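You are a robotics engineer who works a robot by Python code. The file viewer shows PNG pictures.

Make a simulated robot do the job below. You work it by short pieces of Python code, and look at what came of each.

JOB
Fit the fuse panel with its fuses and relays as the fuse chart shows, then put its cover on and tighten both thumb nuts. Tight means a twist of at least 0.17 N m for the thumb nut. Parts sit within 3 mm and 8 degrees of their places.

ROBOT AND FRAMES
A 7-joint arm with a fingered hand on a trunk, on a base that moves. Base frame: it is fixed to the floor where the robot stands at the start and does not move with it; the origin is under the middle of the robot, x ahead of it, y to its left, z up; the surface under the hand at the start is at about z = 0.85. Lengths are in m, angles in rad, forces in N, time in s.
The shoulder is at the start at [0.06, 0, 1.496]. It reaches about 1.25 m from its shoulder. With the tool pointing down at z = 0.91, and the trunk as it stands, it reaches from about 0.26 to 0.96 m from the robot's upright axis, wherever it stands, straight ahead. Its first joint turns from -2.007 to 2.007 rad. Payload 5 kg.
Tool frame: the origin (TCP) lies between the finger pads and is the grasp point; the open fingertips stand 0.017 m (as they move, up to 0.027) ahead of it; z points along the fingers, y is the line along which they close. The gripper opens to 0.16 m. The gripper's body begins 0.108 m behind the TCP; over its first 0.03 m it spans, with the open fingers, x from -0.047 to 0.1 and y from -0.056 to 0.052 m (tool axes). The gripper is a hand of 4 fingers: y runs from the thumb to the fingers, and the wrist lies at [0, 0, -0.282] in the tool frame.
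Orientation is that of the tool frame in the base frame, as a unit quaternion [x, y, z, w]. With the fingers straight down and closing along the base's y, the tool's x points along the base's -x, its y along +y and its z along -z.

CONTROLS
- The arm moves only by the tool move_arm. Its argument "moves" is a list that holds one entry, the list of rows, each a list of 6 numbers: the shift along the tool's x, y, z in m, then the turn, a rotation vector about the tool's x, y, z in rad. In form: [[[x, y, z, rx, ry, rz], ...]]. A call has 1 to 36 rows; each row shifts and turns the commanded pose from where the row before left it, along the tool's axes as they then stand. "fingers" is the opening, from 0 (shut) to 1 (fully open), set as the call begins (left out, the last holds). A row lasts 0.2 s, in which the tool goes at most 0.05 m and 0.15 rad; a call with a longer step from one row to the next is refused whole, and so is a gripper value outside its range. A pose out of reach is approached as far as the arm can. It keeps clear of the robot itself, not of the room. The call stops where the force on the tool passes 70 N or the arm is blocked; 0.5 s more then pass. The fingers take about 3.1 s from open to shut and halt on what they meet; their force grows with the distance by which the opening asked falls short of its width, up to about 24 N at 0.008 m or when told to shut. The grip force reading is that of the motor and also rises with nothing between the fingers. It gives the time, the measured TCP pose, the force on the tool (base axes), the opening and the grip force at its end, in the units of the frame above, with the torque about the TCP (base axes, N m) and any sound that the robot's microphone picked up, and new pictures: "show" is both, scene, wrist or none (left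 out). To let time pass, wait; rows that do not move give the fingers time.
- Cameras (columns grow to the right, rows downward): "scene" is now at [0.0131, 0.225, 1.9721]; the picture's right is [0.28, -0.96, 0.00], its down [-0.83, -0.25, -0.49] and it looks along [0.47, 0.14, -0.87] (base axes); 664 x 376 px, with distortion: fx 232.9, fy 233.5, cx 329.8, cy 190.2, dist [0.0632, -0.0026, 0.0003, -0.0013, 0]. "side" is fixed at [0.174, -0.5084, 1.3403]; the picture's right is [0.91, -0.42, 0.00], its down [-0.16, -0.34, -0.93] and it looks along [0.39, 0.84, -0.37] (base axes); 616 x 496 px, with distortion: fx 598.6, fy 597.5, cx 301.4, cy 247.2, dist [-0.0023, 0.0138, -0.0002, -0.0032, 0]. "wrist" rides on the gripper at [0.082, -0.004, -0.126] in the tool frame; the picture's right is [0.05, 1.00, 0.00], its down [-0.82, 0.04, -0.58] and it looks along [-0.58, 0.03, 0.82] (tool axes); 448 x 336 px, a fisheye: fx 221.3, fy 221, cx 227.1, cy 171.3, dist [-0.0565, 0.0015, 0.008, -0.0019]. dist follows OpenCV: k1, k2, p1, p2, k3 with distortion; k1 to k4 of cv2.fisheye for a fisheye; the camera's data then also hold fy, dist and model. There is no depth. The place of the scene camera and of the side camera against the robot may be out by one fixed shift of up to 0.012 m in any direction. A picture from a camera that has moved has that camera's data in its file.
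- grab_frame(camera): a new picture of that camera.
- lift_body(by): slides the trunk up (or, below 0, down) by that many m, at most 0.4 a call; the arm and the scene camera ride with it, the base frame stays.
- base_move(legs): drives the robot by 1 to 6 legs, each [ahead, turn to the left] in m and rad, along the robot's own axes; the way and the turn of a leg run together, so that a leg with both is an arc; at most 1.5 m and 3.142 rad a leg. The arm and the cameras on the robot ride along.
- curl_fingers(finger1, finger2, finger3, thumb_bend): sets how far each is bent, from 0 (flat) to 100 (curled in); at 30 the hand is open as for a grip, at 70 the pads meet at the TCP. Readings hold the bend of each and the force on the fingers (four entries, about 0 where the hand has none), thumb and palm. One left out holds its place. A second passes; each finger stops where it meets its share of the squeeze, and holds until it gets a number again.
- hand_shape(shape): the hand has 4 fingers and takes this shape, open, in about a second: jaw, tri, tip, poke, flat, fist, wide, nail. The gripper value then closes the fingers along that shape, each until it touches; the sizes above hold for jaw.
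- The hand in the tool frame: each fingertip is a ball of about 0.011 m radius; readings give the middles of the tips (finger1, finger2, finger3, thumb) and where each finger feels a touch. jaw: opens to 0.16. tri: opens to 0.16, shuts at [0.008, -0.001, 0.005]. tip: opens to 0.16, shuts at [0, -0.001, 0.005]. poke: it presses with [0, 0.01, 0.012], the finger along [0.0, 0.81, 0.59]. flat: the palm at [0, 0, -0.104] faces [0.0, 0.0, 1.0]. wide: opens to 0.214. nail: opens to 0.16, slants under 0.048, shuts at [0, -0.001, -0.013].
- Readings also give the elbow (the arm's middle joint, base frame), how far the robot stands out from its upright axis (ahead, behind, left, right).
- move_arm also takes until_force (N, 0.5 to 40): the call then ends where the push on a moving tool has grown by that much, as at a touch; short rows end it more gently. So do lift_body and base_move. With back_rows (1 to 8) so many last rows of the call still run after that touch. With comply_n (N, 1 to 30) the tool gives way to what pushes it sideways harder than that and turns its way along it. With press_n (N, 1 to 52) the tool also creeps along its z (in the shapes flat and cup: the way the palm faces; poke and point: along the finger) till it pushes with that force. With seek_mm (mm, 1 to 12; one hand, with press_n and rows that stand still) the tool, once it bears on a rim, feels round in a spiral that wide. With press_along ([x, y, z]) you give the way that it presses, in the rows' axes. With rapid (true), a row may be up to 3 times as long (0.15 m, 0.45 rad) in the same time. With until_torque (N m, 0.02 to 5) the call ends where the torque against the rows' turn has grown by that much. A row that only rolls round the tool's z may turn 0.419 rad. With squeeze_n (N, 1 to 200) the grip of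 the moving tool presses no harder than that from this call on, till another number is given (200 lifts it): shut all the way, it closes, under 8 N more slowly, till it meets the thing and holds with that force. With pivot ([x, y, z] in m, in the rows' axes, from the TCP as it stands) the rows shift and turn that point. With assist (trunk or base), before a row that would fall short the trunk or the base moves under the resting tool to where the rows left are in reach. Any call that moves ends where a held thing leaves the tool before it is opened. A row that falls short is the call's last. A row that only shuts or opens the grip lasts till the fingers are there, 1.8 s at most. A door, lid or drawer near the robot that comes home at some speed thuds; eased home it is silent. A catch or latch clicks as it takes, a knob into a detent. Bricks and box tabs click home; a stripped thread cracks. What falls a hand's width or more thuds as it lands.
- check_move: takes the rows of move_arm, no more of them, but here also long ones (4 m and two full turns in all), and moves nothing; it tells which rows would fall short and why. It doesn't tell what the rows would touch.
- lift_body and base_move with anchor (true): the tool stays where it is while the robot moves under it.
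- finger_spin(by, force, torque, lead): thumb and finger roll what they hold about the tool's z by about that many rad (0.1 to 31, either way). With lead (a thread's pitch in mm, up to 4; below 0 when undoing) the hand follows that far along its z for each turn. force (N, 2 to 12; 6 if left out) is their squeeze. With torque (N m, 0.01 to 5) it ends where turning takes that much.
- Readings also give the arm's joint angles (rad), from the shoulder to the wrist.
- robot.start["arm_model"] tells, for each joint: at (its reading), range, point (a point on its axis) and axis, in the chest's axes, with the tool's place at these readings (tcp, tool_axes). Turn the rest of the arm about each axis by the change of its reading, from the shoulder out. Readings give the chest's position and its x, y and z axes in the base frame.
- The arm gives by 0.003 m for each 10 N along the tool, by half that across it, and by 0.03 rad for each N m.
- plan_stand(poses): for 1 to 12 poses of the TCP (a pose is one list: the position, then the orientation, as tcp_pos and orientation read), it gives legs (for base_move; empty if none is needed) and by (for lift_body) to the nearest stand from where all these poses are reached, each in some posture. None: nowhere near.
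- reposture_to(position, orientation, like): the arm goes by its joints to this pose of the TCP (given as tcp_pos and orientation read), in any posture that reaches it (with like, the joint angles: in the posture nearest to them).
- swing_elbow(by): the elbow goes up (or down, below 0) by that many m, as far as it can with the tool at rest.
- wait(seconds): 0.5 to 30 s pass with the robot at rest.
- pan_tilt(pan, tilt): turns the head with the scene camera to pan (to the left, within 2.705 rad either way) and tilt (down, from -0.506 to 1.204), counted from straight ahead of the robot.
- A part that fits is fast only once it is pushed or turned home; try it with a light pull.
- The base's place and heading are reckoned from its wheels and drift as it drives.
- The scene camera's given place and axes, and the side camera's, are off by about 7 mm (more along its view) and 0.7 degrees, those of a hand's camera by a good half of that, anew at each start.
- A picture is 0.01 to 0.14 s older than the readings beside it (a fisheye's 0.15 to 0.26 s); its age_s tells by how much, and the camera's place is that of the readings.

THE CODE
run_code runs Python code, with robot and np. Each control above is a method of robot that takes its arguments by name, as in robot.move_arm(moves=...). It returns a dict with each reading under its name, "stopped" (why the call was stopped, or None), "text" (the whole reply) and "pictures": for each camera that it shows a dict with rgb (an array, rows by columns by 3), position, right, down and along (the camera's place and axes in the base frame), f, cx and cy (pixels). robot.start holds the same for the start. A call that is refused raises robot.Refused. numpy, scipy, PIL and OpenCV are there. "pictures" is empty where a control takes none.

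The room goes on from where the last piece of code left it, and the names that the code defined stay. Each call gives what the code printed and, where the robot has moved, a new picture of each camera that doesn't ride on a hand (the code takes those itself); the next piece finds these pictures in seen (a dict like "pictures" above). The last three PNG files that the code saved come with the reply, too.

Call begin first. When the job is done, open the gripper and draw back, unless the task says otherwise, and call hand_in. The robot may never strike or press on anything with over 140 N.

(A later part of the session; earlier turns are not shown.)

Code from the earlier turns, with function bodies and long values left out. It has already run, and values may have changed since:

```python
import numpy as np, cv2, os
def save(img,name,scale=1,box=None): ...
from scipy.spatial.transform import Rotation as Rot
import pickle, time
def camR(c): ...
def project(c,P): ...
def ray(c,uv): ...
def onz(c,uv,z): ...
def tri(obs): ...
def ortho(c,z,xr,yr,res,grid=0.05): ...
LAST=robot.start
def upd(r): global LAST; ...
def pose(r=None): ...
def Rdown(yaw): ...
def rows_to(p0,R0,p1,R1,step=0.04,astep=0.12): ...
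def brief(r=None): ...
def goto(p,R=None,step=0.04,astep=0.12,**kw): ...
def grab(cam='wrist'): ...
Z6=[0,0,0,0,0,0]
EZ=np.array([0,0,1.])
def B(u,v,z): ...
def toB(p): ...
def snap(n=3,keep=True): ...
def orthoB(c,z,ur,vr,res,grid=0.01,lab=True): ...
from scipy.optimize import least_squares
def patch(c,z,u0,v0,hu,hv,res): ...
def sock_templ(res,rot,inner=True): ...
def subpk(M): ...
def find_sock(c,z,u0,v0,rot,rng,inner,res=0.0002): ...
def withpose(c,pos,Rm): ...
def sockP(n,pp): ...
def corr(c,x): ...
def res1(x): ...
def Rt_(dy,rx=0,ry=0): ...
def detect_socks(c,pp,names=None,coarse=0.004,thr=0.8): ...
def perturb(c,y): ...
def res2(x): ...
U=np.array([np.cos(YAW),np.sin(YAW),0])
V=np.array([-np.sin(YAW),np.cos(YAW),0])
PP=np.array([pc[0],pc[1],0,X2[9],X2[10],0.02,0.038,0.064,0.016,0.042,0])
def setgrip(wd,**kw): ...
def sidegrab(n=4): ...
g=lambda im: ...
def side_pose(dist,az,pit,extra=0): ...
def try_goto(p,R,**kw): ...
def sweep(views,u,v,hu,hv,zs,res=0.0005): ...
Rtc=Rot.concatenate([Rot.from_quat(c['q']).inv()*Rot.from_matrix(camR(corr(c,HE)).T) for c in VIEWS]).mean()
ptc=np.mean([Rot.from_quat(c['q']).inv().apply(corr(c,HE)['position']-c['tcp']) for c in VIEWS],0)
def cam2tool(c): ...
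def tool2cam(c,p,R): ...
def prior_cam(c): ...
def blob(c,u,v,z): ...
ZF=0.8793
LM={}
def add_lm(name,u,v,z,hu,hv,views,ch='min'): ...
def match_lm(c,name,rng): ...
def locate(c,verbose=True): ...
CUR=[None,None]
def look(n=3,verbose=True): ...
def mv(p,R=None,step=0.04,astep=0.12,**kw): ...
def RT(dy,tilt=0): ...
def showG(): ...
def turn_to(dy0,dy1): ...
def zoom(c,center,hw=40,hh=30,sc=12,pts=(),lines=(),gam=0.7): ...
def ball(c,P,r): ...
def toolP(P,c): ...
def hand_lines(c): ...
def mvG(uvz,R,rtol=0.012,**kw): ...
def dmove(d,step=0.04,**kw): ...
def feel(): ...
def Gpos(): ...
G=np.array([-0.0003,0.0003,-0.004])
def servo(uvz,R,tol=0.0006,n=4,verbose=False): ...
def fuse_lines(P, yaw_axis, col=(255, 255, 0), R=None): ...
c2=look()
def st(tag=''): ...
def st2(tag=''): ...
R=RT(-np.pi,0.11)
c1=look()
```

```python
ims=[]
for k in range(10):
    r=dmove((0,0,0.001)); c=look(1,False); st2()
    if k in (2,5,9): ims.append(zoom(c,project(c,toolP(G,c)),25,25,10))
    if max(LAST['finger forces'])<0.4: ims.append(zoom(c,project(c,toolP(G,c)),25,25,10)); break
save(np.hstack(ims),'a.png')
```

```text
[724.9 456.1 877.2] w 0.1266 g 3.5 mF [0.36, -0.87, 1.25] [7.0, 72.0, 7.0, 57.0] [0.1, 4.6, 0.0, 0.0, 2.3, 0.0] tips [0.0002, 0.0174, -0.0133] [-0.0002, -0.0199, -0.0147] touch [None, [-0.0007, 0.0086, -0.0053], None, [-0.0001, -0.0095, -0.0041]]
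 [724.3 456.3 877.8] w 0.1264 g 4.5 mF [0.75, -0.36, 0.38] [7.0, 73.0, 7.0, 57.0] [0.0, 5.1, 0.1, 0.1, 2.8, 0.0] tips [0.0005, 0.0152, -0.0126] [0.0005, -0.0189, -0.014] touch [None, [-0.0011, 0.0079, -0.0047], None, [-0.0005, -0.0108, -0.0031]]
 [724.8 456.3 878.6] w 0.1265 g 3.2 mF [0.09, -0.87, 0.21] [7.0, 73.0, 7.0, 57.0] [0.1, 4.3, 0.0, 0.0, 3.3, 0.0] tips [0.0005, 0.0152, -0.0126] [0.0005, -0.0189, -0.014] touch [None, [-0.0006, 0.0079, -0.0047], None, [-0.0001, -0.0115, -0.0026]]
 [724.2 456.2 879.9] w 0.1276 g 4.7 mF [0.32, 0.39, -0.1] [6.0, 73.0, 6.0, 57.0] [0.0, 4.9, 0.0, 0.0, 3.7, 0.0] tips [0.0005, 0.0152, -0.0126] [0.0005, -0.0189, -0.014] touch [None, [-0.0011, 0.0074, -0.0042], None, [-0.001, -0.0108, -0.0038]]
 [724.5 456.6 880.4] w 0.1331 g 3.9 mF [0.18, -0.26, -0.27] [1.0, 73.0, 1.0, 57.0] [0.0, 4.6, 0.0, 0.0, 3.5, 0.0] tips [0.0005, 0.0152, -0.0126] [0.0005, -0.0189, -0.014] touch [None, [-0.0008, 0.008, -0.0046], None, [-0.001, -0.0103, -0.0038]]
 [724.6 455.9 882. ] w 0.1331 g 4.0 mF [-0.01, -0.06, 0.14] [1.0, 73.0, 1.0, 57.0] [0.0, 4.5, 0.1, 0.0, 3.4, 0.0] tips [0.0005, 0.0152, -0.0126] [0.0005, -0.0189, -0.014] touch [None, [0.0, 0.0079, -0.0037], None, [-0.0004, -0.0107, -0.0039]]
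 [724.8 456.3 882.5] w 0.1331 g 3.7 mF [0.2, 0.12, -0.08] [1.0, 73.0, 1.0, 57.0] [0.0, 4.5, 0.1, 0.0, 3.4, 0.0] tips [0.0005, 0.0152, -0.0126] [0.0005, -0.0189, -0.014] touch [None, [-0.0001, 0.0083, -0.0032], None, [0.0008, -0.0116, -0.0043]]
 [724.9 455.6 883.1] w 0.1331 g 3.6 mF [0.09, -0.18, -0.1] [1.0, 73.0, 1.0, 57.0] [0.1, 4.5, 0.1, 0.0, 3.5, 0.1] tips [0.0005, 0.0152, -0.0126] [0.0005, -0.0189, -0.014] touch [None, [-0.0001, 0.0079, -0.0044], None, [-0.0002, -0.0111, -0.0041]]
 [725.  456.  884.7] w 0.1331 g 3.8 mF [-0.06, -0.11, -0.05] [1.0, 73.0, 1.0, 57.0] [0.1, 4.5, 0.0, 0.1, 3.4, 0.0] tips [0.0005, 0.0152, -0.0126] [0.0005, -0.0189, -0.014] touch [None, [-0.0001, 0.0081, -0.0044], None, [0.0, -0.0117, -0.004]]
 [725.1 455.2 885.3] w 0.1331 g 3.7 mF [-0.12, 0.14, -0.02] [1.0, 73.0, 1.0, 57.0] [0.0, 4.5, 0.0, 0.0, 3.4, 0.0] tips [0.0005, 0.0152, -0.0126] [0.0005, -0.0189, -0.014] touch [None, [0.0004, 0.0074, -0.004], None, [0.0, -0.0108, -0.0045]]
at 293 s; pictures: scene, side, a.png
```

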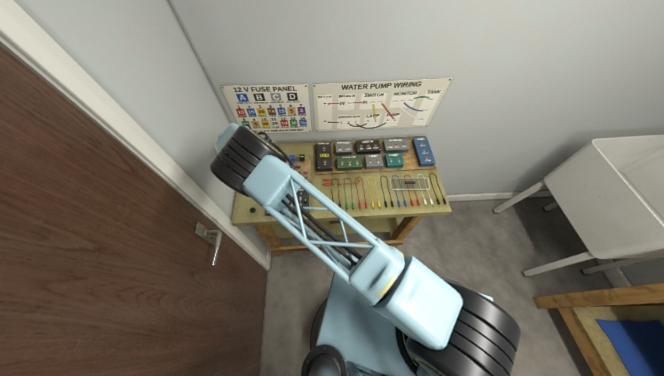

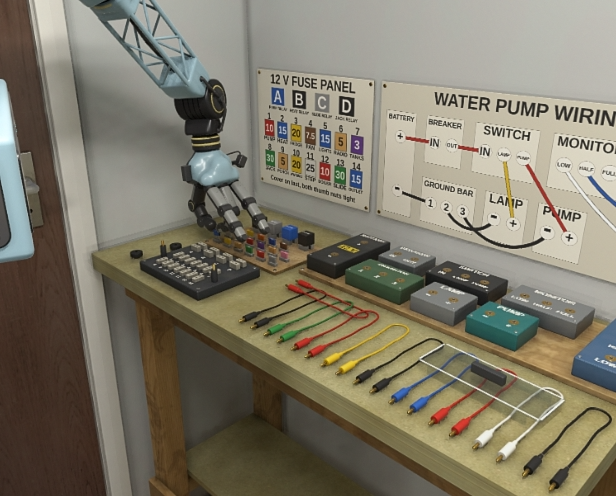

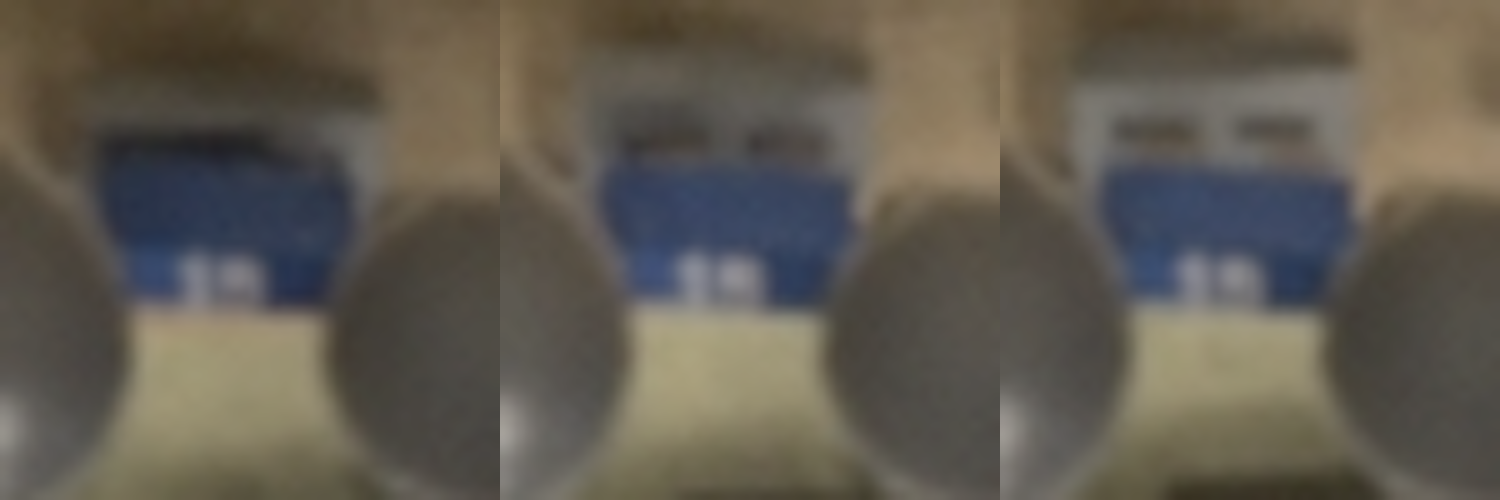

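```python
LM[(1,1)]['on']=False
dmove((0,0,0.03),step=0.005); cA=look(4); st2()
upd(robot.wait(seconds=10)); cB=look(4); st2()
mvG((0.70,0.50,0.92),R,step=0.01); cC=look(4); st2()
save(np.hstack([zoom(c,project(c,toolP(G,c))-[0,5],22,22,11) for c in (cA,cB,cC)]),'a.png')
```

```text
loc n=10 med=0.10 shift [ 0.6 -0.2  0.5 -0.6 -1.  -0.2]
 [724.4 456.3 915.7] w 0.1331 g 4.2 mF [0.1, -0.14, -0.18] [1.0, 73.0, 1.0, 57.0] [0.0, 4.6, 0.0, 0.0, 3.5, 0.0] tips [0.0005, 0.0152, -0.0126] [0.0005, -0.0189, -0.014] touch [None, [0.0001, 0.008, -0.0038], None, [-0.0002, -0.011, -0.0041]]
  loc n=9 med=0.12 shift [ 0.6 -0.2  0.4 -0.5 -1.2 -0.1]
 [724.4 456.4 915.7] w 0.1331 g 4.0 mF [0.17, 0.03, 0.2] [1.0, 73.0, 1.0, 57.0] [0.1, 4.4, 0.1, 0.1, 3.5, 0.0] tips [0.0005, 0.0152, -0.0126] [0.0005, -0.0189, -0.014] touch [None, [0.0011, 0.0082, -0.0041], None, [0.0003, -0.011, -0.0036]]
  loc n=11 med=0.14 shift [ 0.2 -0.3  0.1 -0.1 -0.7 -1.1]
 [699.4 499.  920.9] w 0.1331 g 3.5 mF [0.23, 0.05, -0.38] [1.0, 73.0, 1.0, 57.0] [0.1, 4.4, 0.0, 0.0, 3.5, 0.0] tips [0.0005, 0.0152, -0.0126] [0.0005, -0.0189, -0.014] touch [None, [0.0001, 0.0089, -0.0039], None, [-0.0007, -0.0115, -0.0042]]
at 309 s; pictures: scene, side, a.png
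```

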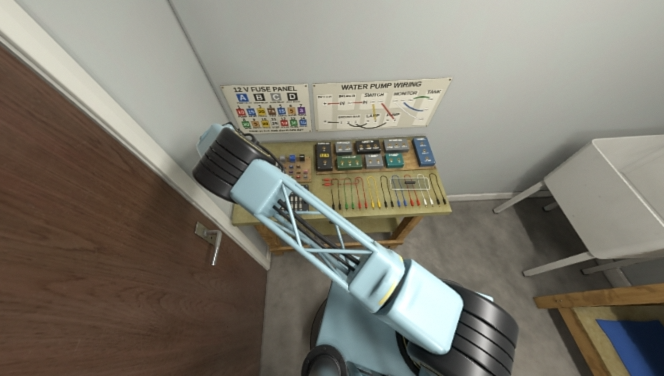

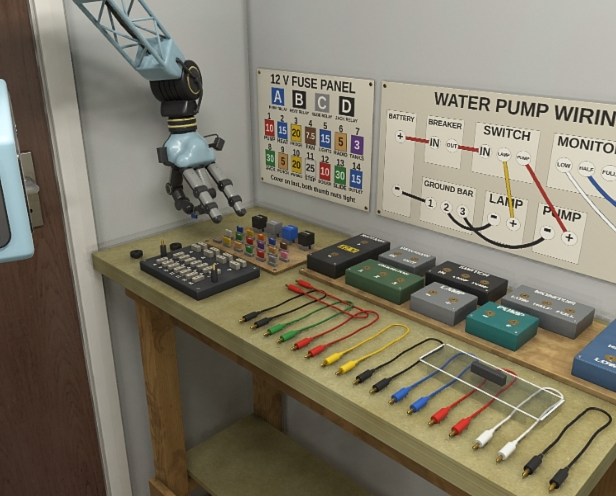

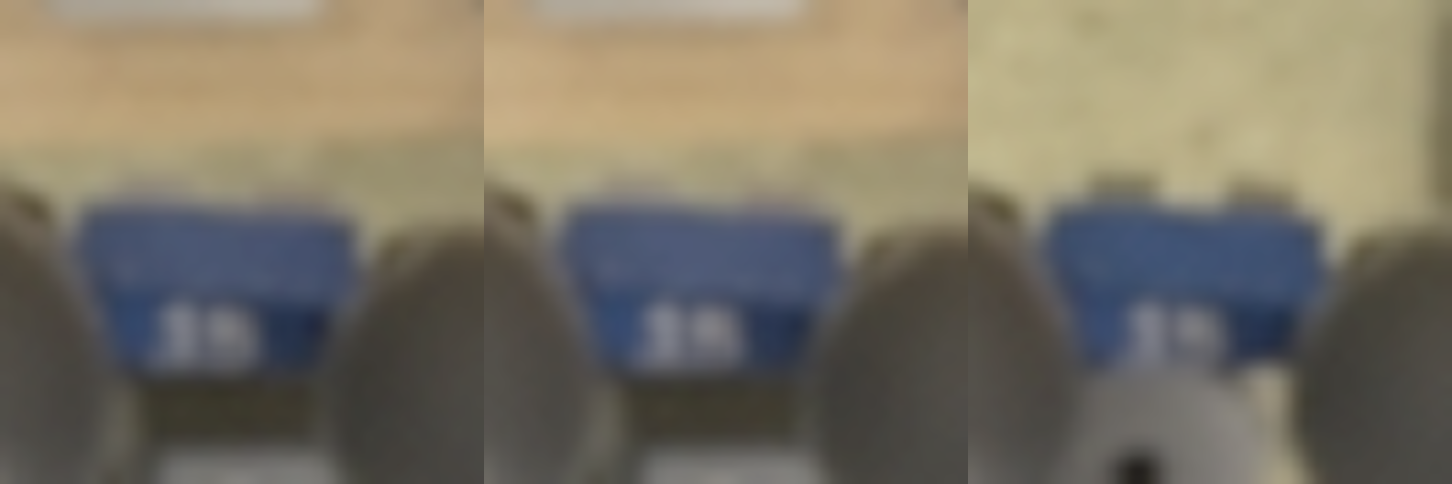

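```python
mvG((0.68,0.42,1.1),RT(-np.pi,0),step=0.025)
mv([0.55,0.1,1.2],Rdown(0.6-np.pi),step=0.03)
az,pit=0.85,0.2
p,_=side_pose(0.38,az,pit)
Ra=Rdown(az)*Rot.from_rotvec([0,pit,0])*Rot.from_rotvec([0,0,np.pi])
rows=rows_to(CUR[0],CUR[1],p,Ra); t=robot.check_move(moves=[rows])['text']; print(t)
if 'every row' in t:
    mv(p,Ra,step=0.025); upd(robot.wait(seconds=1)); st2(); print(LAST['joint angles'],LAST['elbow'])
    cF1=sidegrab(6); cF1['tool']=pose(); uv=project(cF1,np.array(LAST['tcp_pos'])).astype(int)
    i1=cF1['rgb'][uv[1]-45:uv[1]+45,uv[0]-50:uv[0]+40]
    Rb=Rdown(az)*Rot.from_rotvec([0,pit,0])*Rot.from_rotvec([0,0,np.pi/2])
    rows=rows_to(CUR[0],CUR[1],p,Rb); t=robot.check_move(moves=[rows])['text']; print(t)
    if 'every row' in t:
        mv(p,Rb); upd(robot.wait(seconds=1)); st2(); print(LAST['joint angles'],LAST['elbow'])
        cF2=sidegrab(6); cF2['tool']=pose(); uv=project(cF2,np.array(LAST['tcp_pos'])).astype(int)
        i1=np.hstack([i1,cF2['rgb'][uv[1]-45:uv[1]+45,uv[0]-50:uv[0]+40]])
    save(g(i1),'a.png',8)
```

```text
every row is in reach
fingertips at the last pose, as now bent (base frame): [[0.533, -0.287, 1.27], [0.431, -0.237, 1.274], [0.494, -0.331, 1.281], [0.405, -0.214, 1.275]]
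 [ 320.9 -354.8 1268.8] w 0.1331 g 4.1 mF [0.02, -0.04, -0.19] [1.0, 73.0, 1.0, 57.0] [0.0, 3.9, 0.0, 0.0, 3.3, 0.1] tips [0.0005, 0.0152, -0.0126] [0.0005, -0.0189, -0.014] touch [None, [0.0003, 0.0078, -0.0052], None, [0.0006, -0.0112, -0.0039]]
[-0.286, 0.173, -0.784, 2.309, -0.105, 0.757, 0.305] [0.1815, 0.0044, 1.8566]
every row is in reach
fingertips at the last pose, as now bent (base frame): [[0.478, -0.114, 1.253], [0.429, -0.216, 1.271], [0.523, -0.154, 1.251], [0.407, -0.24, 1.279]]
 [ 321.4 -354.5 1268.7] w 0.1331 g 3.6 mF [0.0, -0.03, -0.01] [1.0, 73.0, 1.0, 57.0] [0.1, 3.9, 0.1, 0.0, 3.5, 0.0] tips [0.0005, 0.0152, -0.0126] [0.0005, -0.0189, -0.014] touch [None, [-0.0001, 0.0085, -0.0034], None, [0.0001, -0.0121, -0.0041]]
[-0.063, 0.143, -0.539, 2.313, -0.173, 0.759, -1.189] [0.1663, -0.0171, 1.8608]
at 323 s; pictures: scene, side, a.png
```

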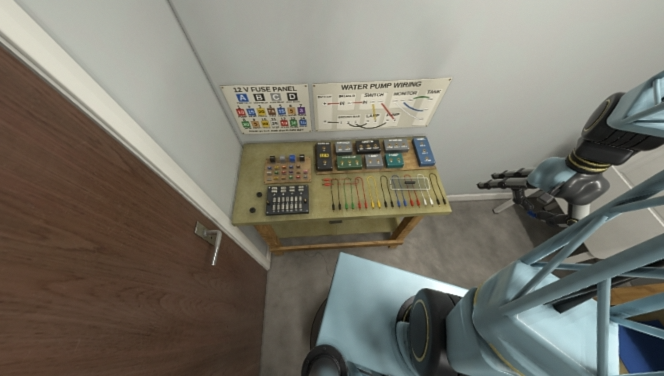

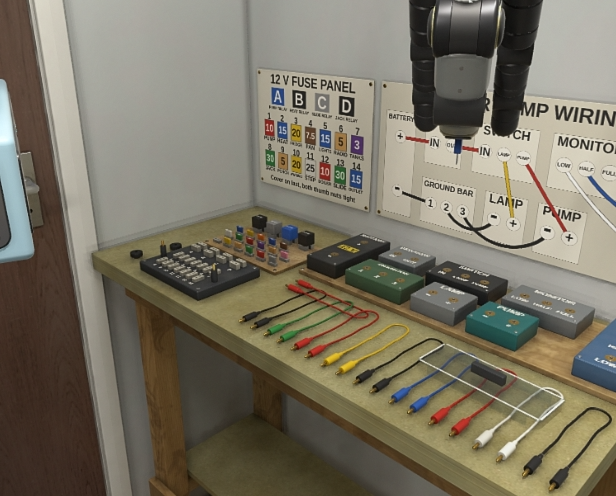

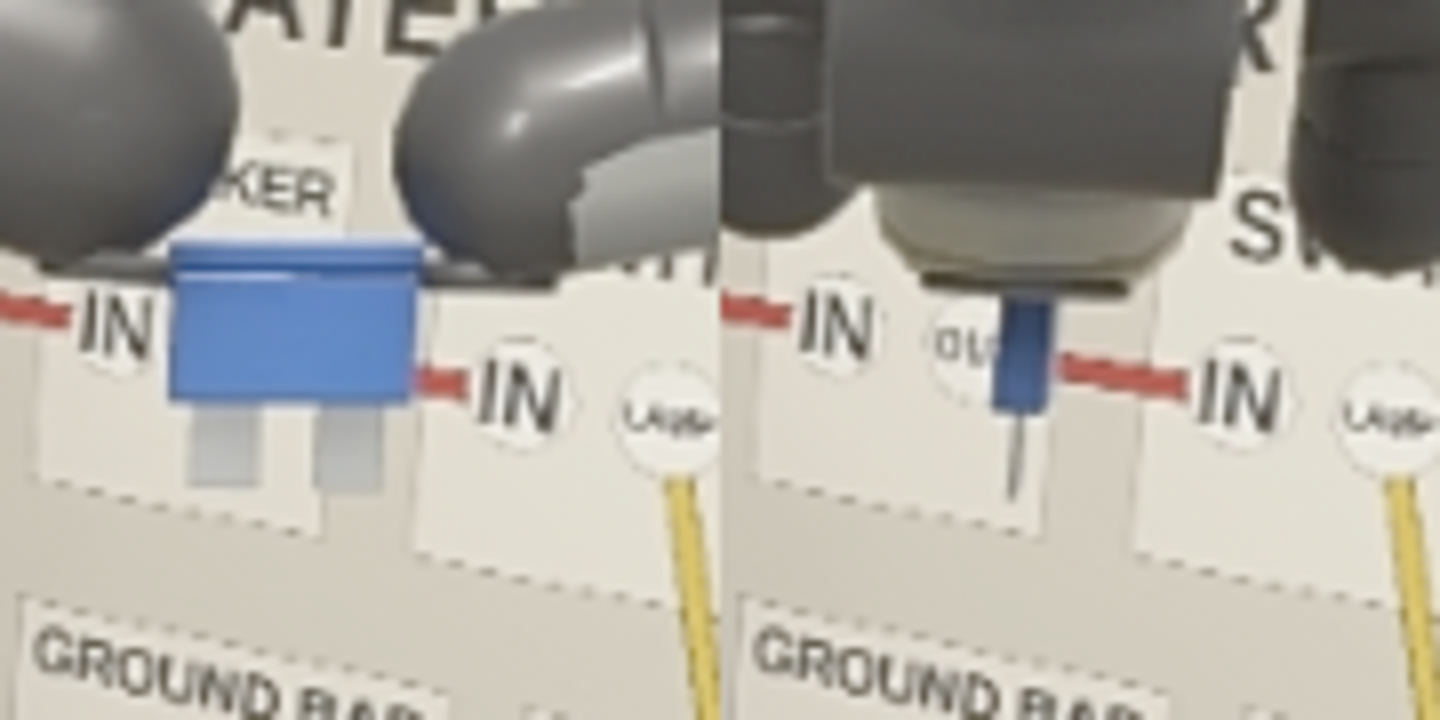

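```python
mv([0.55,0.1,1.2],Rdown(0.3-np.pi/2),step=0.03)
mvG((0.62,0.25,1.05),RT(-np.pi/2),step=0.03); print(LAST['joint angles'])
c=look(1)
mvG((0.60,0.215,0.93),RT(-np.pi/2),step=0.02); cD=look(4); st2()
CT=withpose(cD,ptc,Rtc.as_matrix().T)   # the camera in the tool frame
SS=3
def cover(poly,XX,YY):
    p=np.asarray(poly); a=np.sum(p[:,0]*np.roll(p[:,1],-1)-p[:,1]*np.roll(p[:,0],-1)); s_=np.sign(a) or 1
    d=None
    for i in range(len(p)):
        e=p[(i+1)%len(p)]-p[i]; n=np.array([-e[1],e[0]])*s_/(np.hypot(*e)+1e-9)
        w_=np.clip(((XX-p[i,0])*n[0]+(YY-p[i,1])*n[1])*SS+0.5,0,1); d=w_ if d is None else d*w_
    return d
def render_layers(polys,box,sig):
    u0,v0,u1,v1=box; pad=3
    xs=u0-pad+(np.arange((u1-u0+2*pad)*SS)+0.5)/SS-0.5; ys=v0-pad+(np.arange((v1-v0+2*pad)*SS)+0.5)/SS-0.5
    XX,YY=np.meshgrid(xs,ys); rem=np.ones_like(XX); out=[]
    for p in polys:
        a=np.minimum(cover(p,XX,YY),rem); out.append(a); rem=rem-a
    out.append(rem); res=[]
    for a in out:
        a=cv2.GaussianBlur(a,(0,0),sig*SS); a=a.reshape(a.shape[0]//SS,SS,a.shape[1]//SS,SS).mean((1,3)); res.append(a[pad:-pad,pad:-pad])
    return res
FH,FB=0.0124,0.0065
def fuse_polys(x):
    Rf=Rot.from_rotvec(x[3:6]); q=lambda L:project(CT,x[:3]+Rf.apply(np.array(L)))
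    a,b,a2,b2,hc=0.00255,0.00955,0.0022,0.00925,0.0023
    P=[q([(-.002,-.0035,0),(-.002,.0035,0),(.002,.0035,0),(.002,-.0035,0)]),
       q([(-a,-b,0),(-a,b,0),(a,b,0),(a,-b,0)]),
       q([(a,-b,0),(a,b,0),(a,b,hc),(a,-b,hc)]),
       q([(a2,-b2,0.0015),(a2,b2,0.0015),(a2,b2,FH),(a2,-b2,FH)])]
    for s_ in (-1,1): P.append(q([(.0003,s_*.00205,FH-0.002),(.0003,s_*.00725,FH-0.002),(.0003,s_*.00725,FH+FB),(.0003,s_*.00205,FH+FB)]))
    return P
X0=np.array([0,-0.001,-0.0056,0,0,0])
def fit_fuse(c,x0=None,zfix=-0.0056,show=None):
    x0=X0.copy() if x0 is None else np.array(x0)
    uv=project(CT,x0[:3]+[0,0,0.008]); box=(int(uv[0])-18,int(uv[1])-13,int(uv[0])+19,int(uv[1])+14)
    I=c['rgb'][box[1]:box[3],box[0]:box[2]].astype(float)
    XX,YY=np.meshgrid(np.arange(box[0],box[2]),np.arange(box[1],box[3]))
    Wt=np.ones(XX.shape); tp=np.array(c['tips']); rr=ray(CT,np.c_[XX.ravel(),YY.ravel()])
    for P,r_ in [(tp[1],0.0112),(tp[3],0.0132),(tp[1]+[0.004,-0.002,0.009],0.005),(tp[3]+[0.005,0.005,0.011],0.005)]:
        Wt*=(np.linalg.norm(np.cross(rr,P-ptc),axis=1)>r_).reshape(XX.shape)
    m=Wt.ravel()>0; xn=((XX-XX.mean())/18).ravel(); yn=((YY-YY.mean())/13).ravel(); Y=I.reshape(-1,3)
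    def solve(x):
        L=[a.ravel() for a in render_layers(fuse_polys(x),box,x[6])]
        A=np.stack(L+[L[-1]*xn,L[-1]*yn,L[-1]*xn*xn,L[-1]*yn*yn,L[-1]*xn*yn,L[3]*xn,L[1]*xn],1)
        # tie the cap's front to the body's front, weakly
        T=np.zeros((2,A.shape[1])); T[0,2]=3; T[0,3]=-3; T[1,4]=0.5; T[1,5]=-0.5
        co=np.linalg.lstsq(np.vstack([A[m],T,np.eye(A.shape[1])*1e-3]),np.vstack([Y[m],np.zeros((2+A.shape[1],3))]),rcond=None)[0]
        return A@co
    def rs(x):
        return np.r_[((solve(x)-Y)[m]/8).ravel(),(x[2]-zfix)/0.0001,x[3]/0.04,x[4]/0.06,x[5]/0.04,(x[6]-0.7)/0.1]
    best=None
    for dx,dy in [(0,0),(0.001,0.001),(-0.001,-0.001)]:
        xi=np.r_[x0,0.7]; xi[0]+=dx; xi[1]+=dy
        sc_=np.array([1e-3,1e-3,1e-3,0.05,0.05,0.05,0.3])
        f_=least_squares(lambda z_:rs(xi+(z_-1)*sc_),np.ones(7),diff_step=0.02,loss='soft_l1',max_nfev=25)
        if best is None or f_.cost<best[0]: best=(f_.cost,xi+(f_.x-1)*sc_)
    x=best[1]; M=solve(x).reshape(I.shape); tip=x[:3]+Rot.from_rotvec(x[3:6]).apply([0,0,FH+FB])
    print('  fit top',(x[:3]*1000).round(2),'rot deg',np.degrees(x[3:6]).round(1),'tip',(tip*1000).round(2),'sig %.2f rms %.1f'%(x[6],np.sqrt(np.mean(((M-I).reshape(-1,3)[m])**2))))
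    vis=np.hstack([I,np.where(Wt[...,None]>0,M,0)]).clip(0,255).astype(np.uint8)
    vis=cv2.resize(g(vis),None,fx=9,fy=9,interpolation=cv2.INTER_CUBIC)
    for p in fuse_polys(x)[1:]: cv2.polylines(vis,[np.round((p-box[:2]+0.5)*9).astype(np.int32)],True,(255,255,0),1,cv2.LINE_AA)
    return x[:6],vis
t0=time.time(); outs=[fit_fuse(c) for c in (cA,cC,cD)]; print(time.time()-t0)
save(np.vstack([o[1] for o in outs]),'a.png',1.4)
save(cD['rgb'],'b.png',2)
```

```text
[-0.97, 0.749, -0.227, 1.916, 0.318, 0.506, 0.182]
  loc n=28 med=0.10 shift [ 0.1  0.2 -0.2 -0.3  1.7 -2.1]
  loc n=12 med=0.09 shift [-0.   0.5 -1.  -0.1  0.7 -2.2]
 [599.9 213.7 929.7] w 0.1331 g 3.6 mF [0.0, 0.0, 0.12] [1.0, 73.0, 1.0, 57.0] [0.0, 3.9, 0.0, 0.1, 3.6, 0.1] tips [0.0005, 0.0152, -0.0126] [0.0005, -0.0189, -0.014] touch [None, [-0.0002, 0.0077, -0.0033], None, [0.0005, -0.0112, -0.0032]]
  fit top [-1.58 -2.36 -5.57] rot deg [-2.2 -2.5 -0.4] tip [-2.4  -1.63 13.3 ] sig 0.99 rms 4.5
  fit top [-1.65 -2.39 -5.52] rot deg [-3.5 -0.9 -1.2] tip [-1.94 -1.22 13.34] sig 1.07 rms 5.0
  fit top [-3.25 -1.22 -2.69] rot deg [-0.8 -1.1  2. ] tip [-3.61 -0.95 16.21] sig 1.02 rms 5.6
5.892440557479858
at 333 s; pictures: scene, side, a.png, b.png
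```

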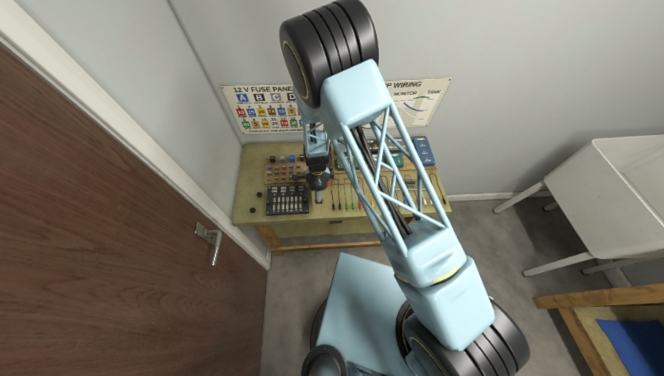

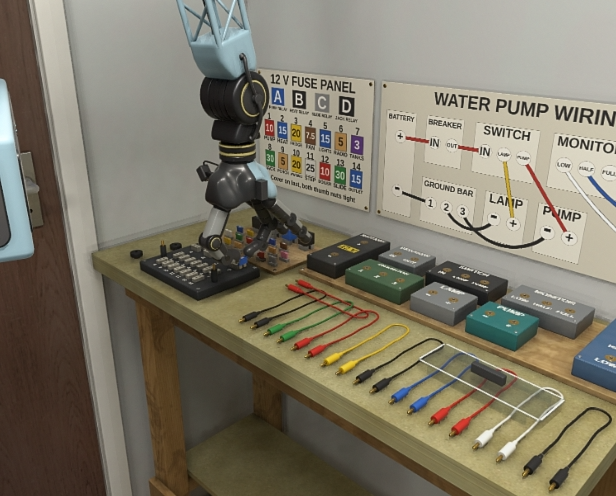

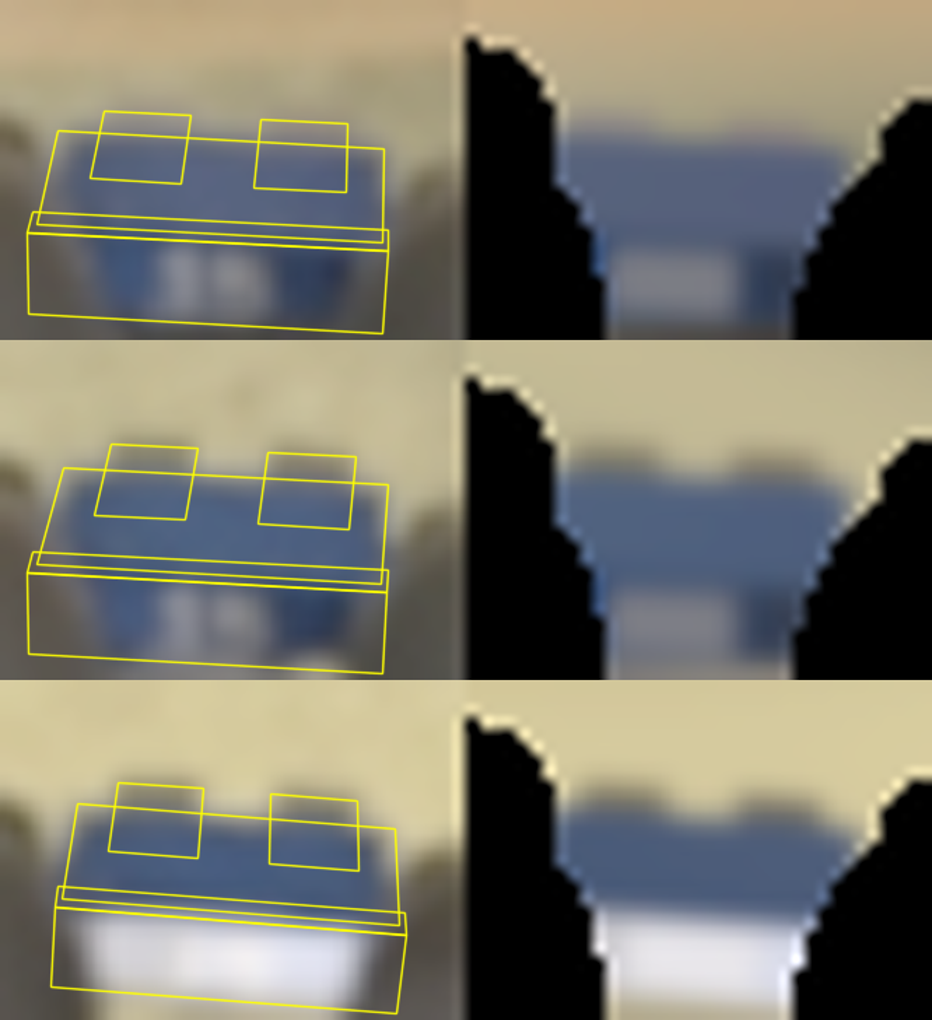

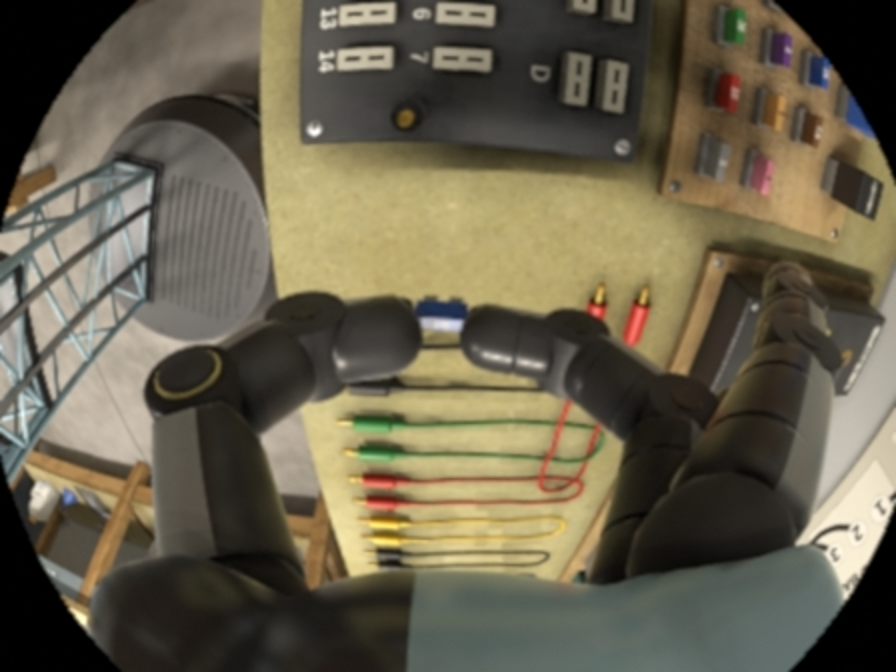

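```python
def fit_fuse(c,x0=None,zfix=-0.0056,starts=((0,0),(0.001,0.001),(-0.001,-0.001)),verbose=True):
    x0=np.array([-0.001,-0.0015,zfix,0,0,0]) if x0 is None else np.array(x0)
    uv=project(CT,x0[:3]+[0,0,0.008]); box=(int(uv[0])-18,int(uv[1])-13,int(uv[0])+19,int(uv[1])+14)
    I=c['rgb'][box[1]:box[3],box[0]:box[2]].astype(float)
    XX,YY=np.meshgrid(np.arange(box[0],box[2]),np.arange(box[1],box[3]))
    Wt=np.ones(XX.shape); tp=np.array(c['tips']); rr=ray(CT,np.c_[XX.ravel(),YY.ravel()])
    tf=np.array([0,tp[1][1],-0.0128]); tt=np.array([0,tp[3][1],-0.015])
    for P,r_ in [(tf,0.011),(tt,0.0128),(tf+[0.004,-0.0005,0.009],0.0045),(tt+[0.005,0.0035,0.011],0.0045)]:
        Wt*=(np.linalg.norm(np.cross(rr,P-ptc),axis=1)>r_).reshape(XX.shape)
    m=Wt.ravel()>0; xn=((XX-XX.mean())/18).ravel(); yn=((YY-YY.mean())/13).ravel(); Y=I.reshape(-1,3)
    def full(z_): return np.array([z_[0]*1e-3,z_[1]*1e-3,zfix,z_[2]*0.05,z_[3]*0.05,z_[4]*0.05,0.95+z_[5]*0.2])
    def solve(x):
        L=[a.ravel() for a in render_layers(fuse_polys(x),box,x[6])]
        A=np.stack(L+[L[-1]*xn,L[-1]*yn,L[-1]*xn*xn,L[-1]*yn*yn,L[-1]*xn*yn,L[3]*xn,L[1]*xn],1)
        T=np.zeros((2,A.shape[1])); T[0,2]=3; T[0,3]=-3; T[1,4]=0.5; T[1,5]=-0.5
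        co=np.linalg.lstsq(np.vstack([A[m],T,np.eye(A.shape[1])*1e-3]),np.vstack([Y[m],np.zeros((2+A.shape[1],3))]),rcond=None)[0]
        return A@co
    def rs(z_):
        x=full(z_-10); e=((solve(x)-Y)[m]/8).ravel(); e=np.sign(e)*np.sqrt(2*(np.sqrt(1+e*e)-1))
        return np.r_[e*0.6,x[3]/0.03,x[4]/0.06,x[5]/0.03,(x[6]-0.95)/0.05]
    best=None
    for dx,dy in starts:
        zi=np.array([(x0[0]+dx)*1e3,(x0[1]+dy)*1e3,x0[3]/0.05,x0[4]/0.05,x0[5]/0.05,0])+10
        f_=least_squares(rs,zi,diff_step=0.002,max_nfev=25)
        if best is None or f_.cost<best[0]: best=(f_.cost,full(f_.x-10))
    x=best[1]; M=solve(x).reshape(I.shape); tip=x[:3]+Rot.from_rotvec(x[3:6]).apply([0,0,FH+FB])
    if verbose: print('  fit top',(x[:3]*1000).round(2),'rot deg',np.degrees(x[3:6]).round(1),'tip',(tip*1000).round(2),'sig %.2f rms %.1f'%(x[6],np.sqrt(np.mean(((M-I).reshape(-1,3)[m])**2))))
    vis=np.hstack([I,I,np.where(Wt[...,None]>0,M,0)]).clip(0,255).astype(np.uint8)
    vis=cv2.resize(g(vis),None,fx=9,fy=9,interpolation=cv2.INTER_CUBIC)
    for p in fuse_polys(x)[1:]: cv2.polylines(vis,[np.round((p-box[:2]+0.5)*9).astype(np.int32)],True,(255,255,0),1,cv2.LINE_AA)
    return x[:6],vis
mvG((0.58,0.235,0.93),RT(-np.pi/2),step=0.02); cE=look(6); st2()
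mvG((0.56,0.245,0.95),RT(-np.pi/2),step=0.02); cF=look(6); st2()
outs=[fit_fuse(c) for c in (cC,cD,cE,cF)]
save(np.vstack([o[1] for o in outs]),'a.png',1.2)
```

```text
loc n=19 med=0.13 shift [ 0.7  0.4  0.7 -0.   1.  -1. ]
 [581.5 234.6 930.6] w 0.1331 g 3.4 mF [0.36, 0.17, -0.11] [1.0, 73.0, 1.0, 57.0] [0.1, 3.9, 0.1, 0.0, 3.6, 0.0] tips [0.0005, 0.0152, -0.0126] [0.0005, -0.0189, -0.014] touch [None, [-0.0001, 0.0085, -0.004], None, [-0.0005, -0.0108, -0.0027]]
  loc n=23 med=0.12 shift [ 0.3  0.2  0.1 -0.1  1.4 -1.3]
 [559.2 245.2 949.1] w 0.1331 g 4.0 mF [0.08, -0.02, 0.46] [1.0, 73.0, 1.0, 57.0] [0.0, 3.9, 0.1, 0.0, 3.6, 0.0] tips [0.0005, 0.0152, -0.0126] [0.0005, -0.0189, -0.014] touch [None, [-0.0002, 0.008, -0.0039], None, [-0.0005, -0.011, -0.0037]]
  fit top [-1.73 -2.16 -5.6 ] rot deg [-2.7 -0.6 -1.3] tip [-1.93 -1.27 13.28] sig 0.99 rms 6.0
  fit top [-1.39 -1.44 -5.6 ] rot deg [-1.2 -1.8  1.2] tip [-1.99 -1.04 13.29] sig 1.01 rms 6.9
  fit top [-1.37 -1.48 -5.6 ] rot deg [-1.4 -1.7  1.2] tip [-1.92 -1.01 13.29] sig 0.99 rms 7.0
  fit top [-1.38 -1.47 -5.6 ] rot deg [-1.5 -1.7  1.2] tip [-1.94 -0.99 13.29] sig 0.99 rms 7.1
at 336 s; pictures: scene, side, a.png
```

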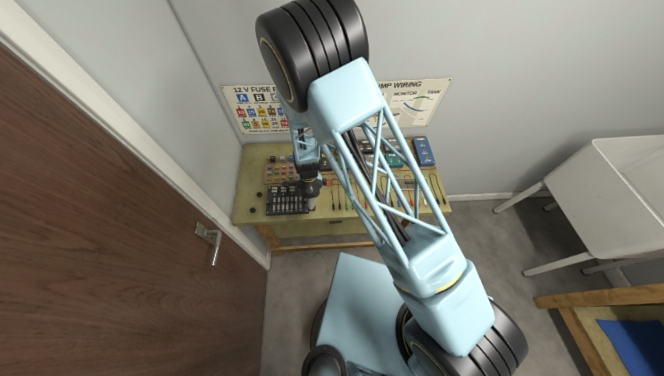

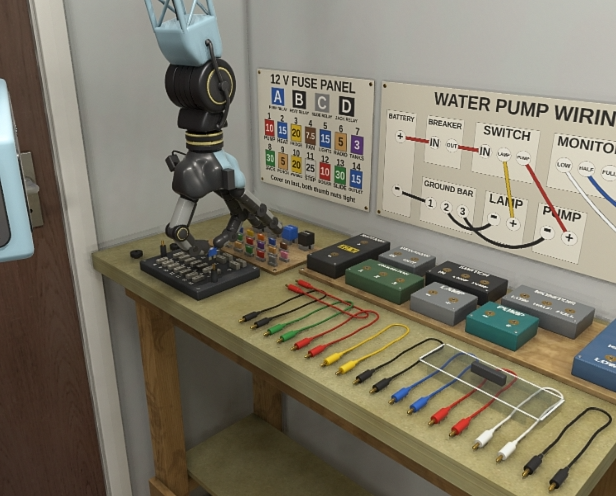

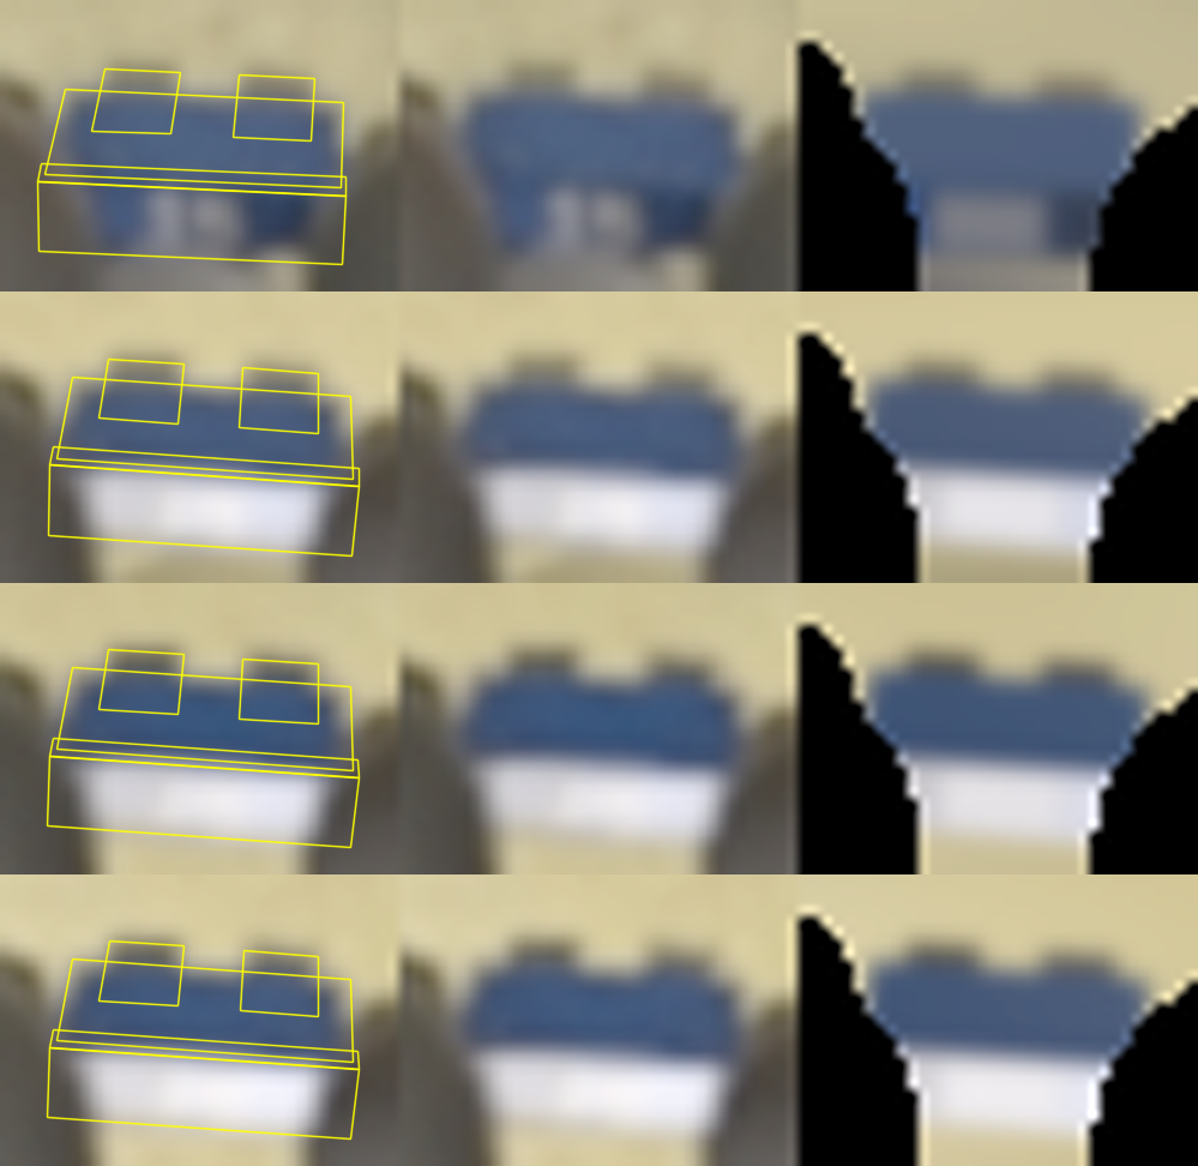

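```python
xf,_=fit_fuse(cF,zfix=-0.006)
def tipT(xf): return xf[:3]+Rot.from_rotvec(xf[3:6]).apply([0,0,FH+FB])
def ptpos(T): return toB(CUR[0]+CUR[1].apply(T))
def mvT(T,uvz,R,rtol=0.012,**kw):
    if (CUR[1]*R.inv()).magnitude()<rtol: R=CUR[1]
    return mv(B(*uvz)-R.apply(T),R,**kw)
T=tipT(xf); Rins=RT(-np.pi/2)*Rot.from_rotvec(xf[3:6]).inv()
S5=toB(sockP(5,PP)); print(S5)
mvT(T,S5+[0,0,0.055],Rins); c=look(1)
mvT(T,S5+[0,0,0.012],Rins,step=0.01); c=look(1); print((ptpos(T)-S5)*1000)
for k in range(6):
    mvT(T,S5+[0,0,0.002],Rins,step=0.005); c=look(1,False); print(((ptpos(T)-S5)*1000).round(2),((CUR[1]*Rins.inv()).as_rotvec()*1000).round(1),c['n'],LAST['mean force'])
c=look(4)
def sock_lines(n):
    P=sockP(n,PP); a,b=(U,V) if isinstance(n,int) else (V,U); L=[]
    L.append(([P+s1*0.0115*a+s2*0.005*b for s1,s2 in [(-1,-1),(-1,1),(1,1),(1,-1),(-1,-1)]],(0,255,255)))
    for s_ in (-1,1): L.append(([P+s_*0.002*a,P+s_*0.0073*a],(255,0,0)))
    return L
def held_lines(c,xf):
    p,R=cam2tool(c); Rf=R*Rot.from_rotvec(xf[3:6])
    return [([p+R.apply(xf[:3])+Rf.apply([0,s_*y,FH+FB]) for y in (0.00205,0.00725)],(0,255,0)) for s_ in (-1,1)]
def over(c,n,xf,sc=14): 
    uv=project(c,toolP(tipT(xf),c)); return np.hstack([zoom(c,uv,24,20,sc,lines=sock_lines(n)+held_lines(c,xf)),zoom(c,uv,24,20,sc)])
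save(over(c,5,xf),'a.png'); save(c['rgb'],'b.png',2.5)
```

```text
fit top [-1.13 -1.48 -6.  ] rot deg [-1.5 -1.8  1.2] tip [-1.72 -1.   12.88] sig 0.99 rms 7.2
[0.6015 0.3412 0.8786]
  loc n=34 med=0.11 shift [ 0.3 -0.2  1.  -2.5  0.7 -0.2]
  loc n=27 med=0.18 shift [ 0.3  0.3 -0.1 -2.3  1.   0. ]
[ 0.1361  1.3047 11.2556]
[-0.25  0.39  2.31] [-5.8  3.3 -3.6] 27 [-0.01, 0.01, -0.03]
[-0.14 -0.31  1.99] [-5.4  3.7 -3.6] 26 [0.18, -0.15, -0.01]
[ 0.24 -0.83  1.35] [-5.9  3.1 -3.5] 26 [-0.2, -0.16, -0.04]
[ 0.36 -0.53  2.03] [-5.2  3.7 -3.6] 26 [-0.31, -0.05, 0.13]
[-0.37  0.13  2.44] [-5.1  3.4 -3.6] 27 [0.01, -0.18, -0.15]
[-0.35  0.12  2.42] [-5.1  3.4 -3.6] 27 [-0.19, 0.62, -0.22]
  loc n=27 med=0.20 shift [ 0.5 -0.7 -0.1 -0.3  0.2  0.1]
at 347 s; pictures: scene, side, a.png, b.png
```

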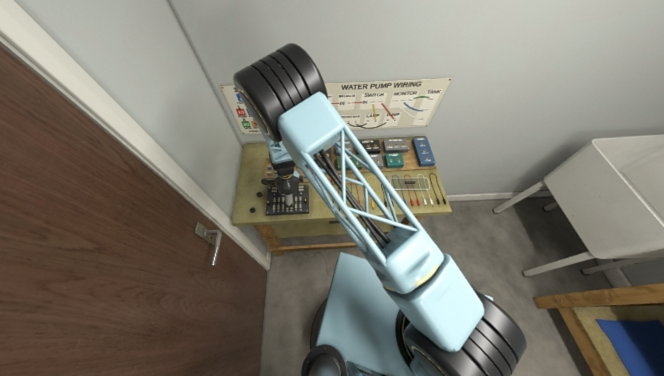

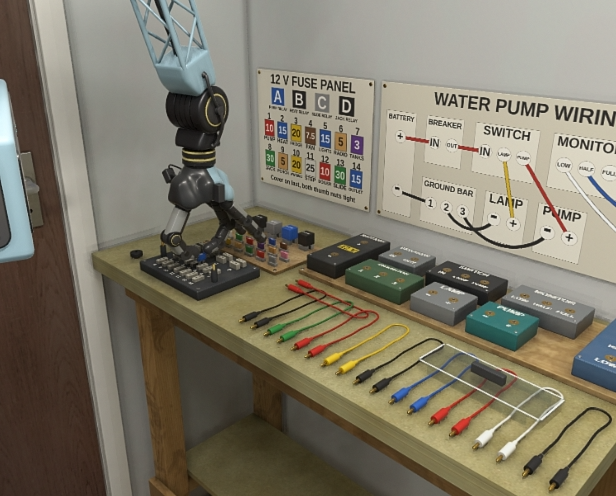

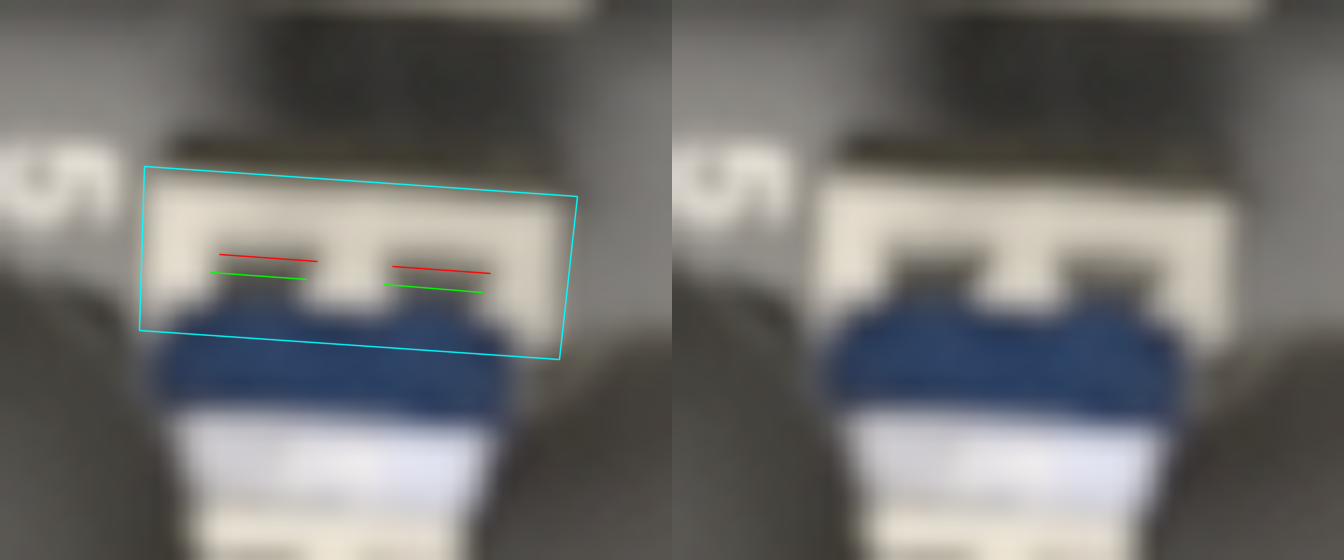

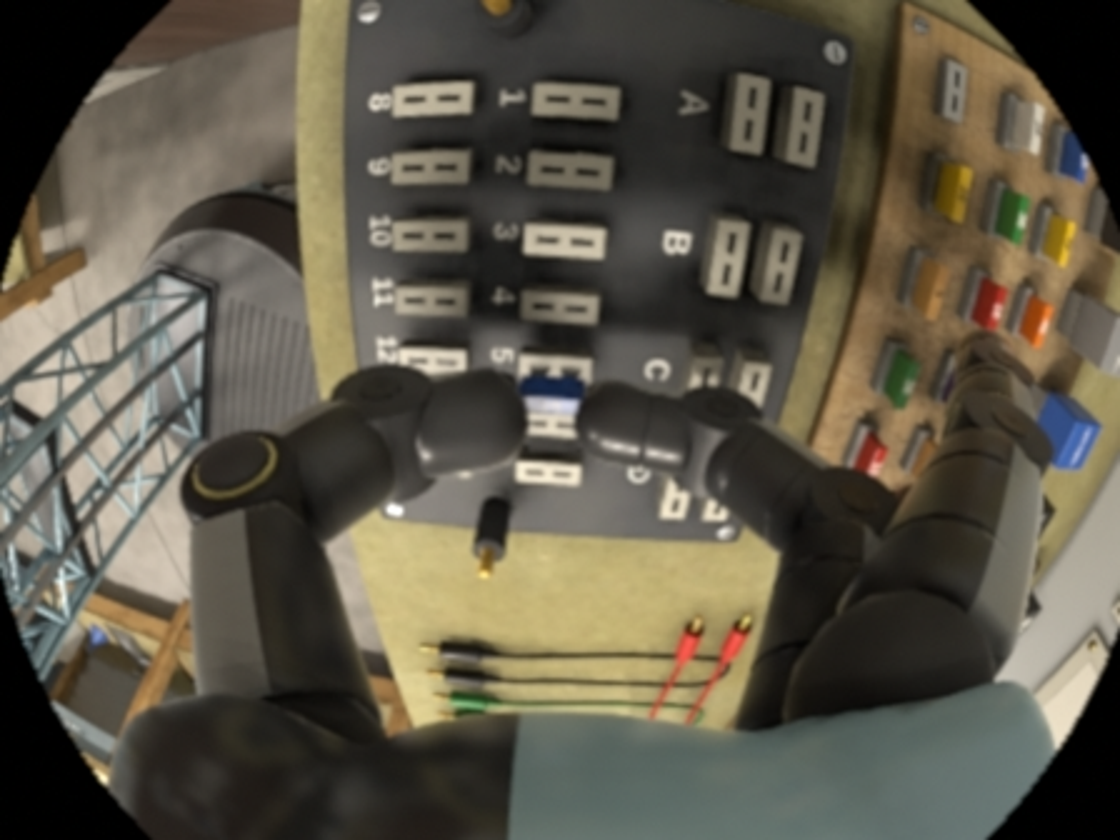

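```python
def body(dz,**kw):
    r=upd(robot.lift_body(by=float(dz),**kw))
    if r['stopped']: print('STOPPED',r['stopped'])
    CUR[0]=CUR[0]+dz*EZ; return r
def snd(r): 
    return [l for l in r['text'].split('\n') if any(w_ in l.lower() for w_ in ('sound','click','thud','heard','crack'))]
ims=[]
for k in range(8):
    r=body(-0.001); s_=snd(r); c=look(1,False); s_+=snd(LAST)
    print(((ptpos(T)-S5)*1000).round(2),LAST['mean force'],LAST['finger forces'],LAST.get('touch'),LAST['chest position'],s_)
    ims.append(zoom(c,project(c,toolP(T,c)),20,18,8))
    if LAST['mean force'][2]>1.8: break
while len(ims)%4: ims.append(ims[-1]*0)
save(np.vstack([np.hstack(ims[i:i+4]) for i in range(0,len(ims),4)]),'a.png')
```

```text
[-0.22  0.41  1.19] [0.38, -0.23, -0.03] [0.0, 4.1, 0.0, 0.0, 3.7, 0.0] [None, [-0.0004, 0.008, -0.0047], None, [0.0004, -0.0106, -0.0023]] [-0.0007, 0.0009, 1.3699] []
[-0.12 -0.43 -0.02] [0.18, -0.51, 0.31] [0.0, 5.2, 0.0, 0.0, 4.2, 0.1] [None, [0.0009, 0.0081, -0.0037], None, [0.0002, -0.0101, -0.0043]] [-0.0007, 0.0008, 1.3699] []
[-0.65 -0.07 -0.69] [0.21, -0.95, 1.19] [0.2, 5.9, 0.0, 0.0, 5.2, 0.0] [None, [0.0003, 0.0072, -0.0041], None, [-0.0002, -0.0111, -0.0041]] [-0.0007, 0.0008, 1.3699] []
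[-0.58  0.03 -1.33] [-0.28, -0.63, 1.82] [0.0, 5.9, 0.0, 0.0, 6.1, 0.0] [None, [-0.0002, 0.0078, -0.0053], None, [0.0001, -0.0114, -0.0038]] [0.0009, 0.0019, 1.3671] []
at 352 s; pictures: scene, side, a.png
```

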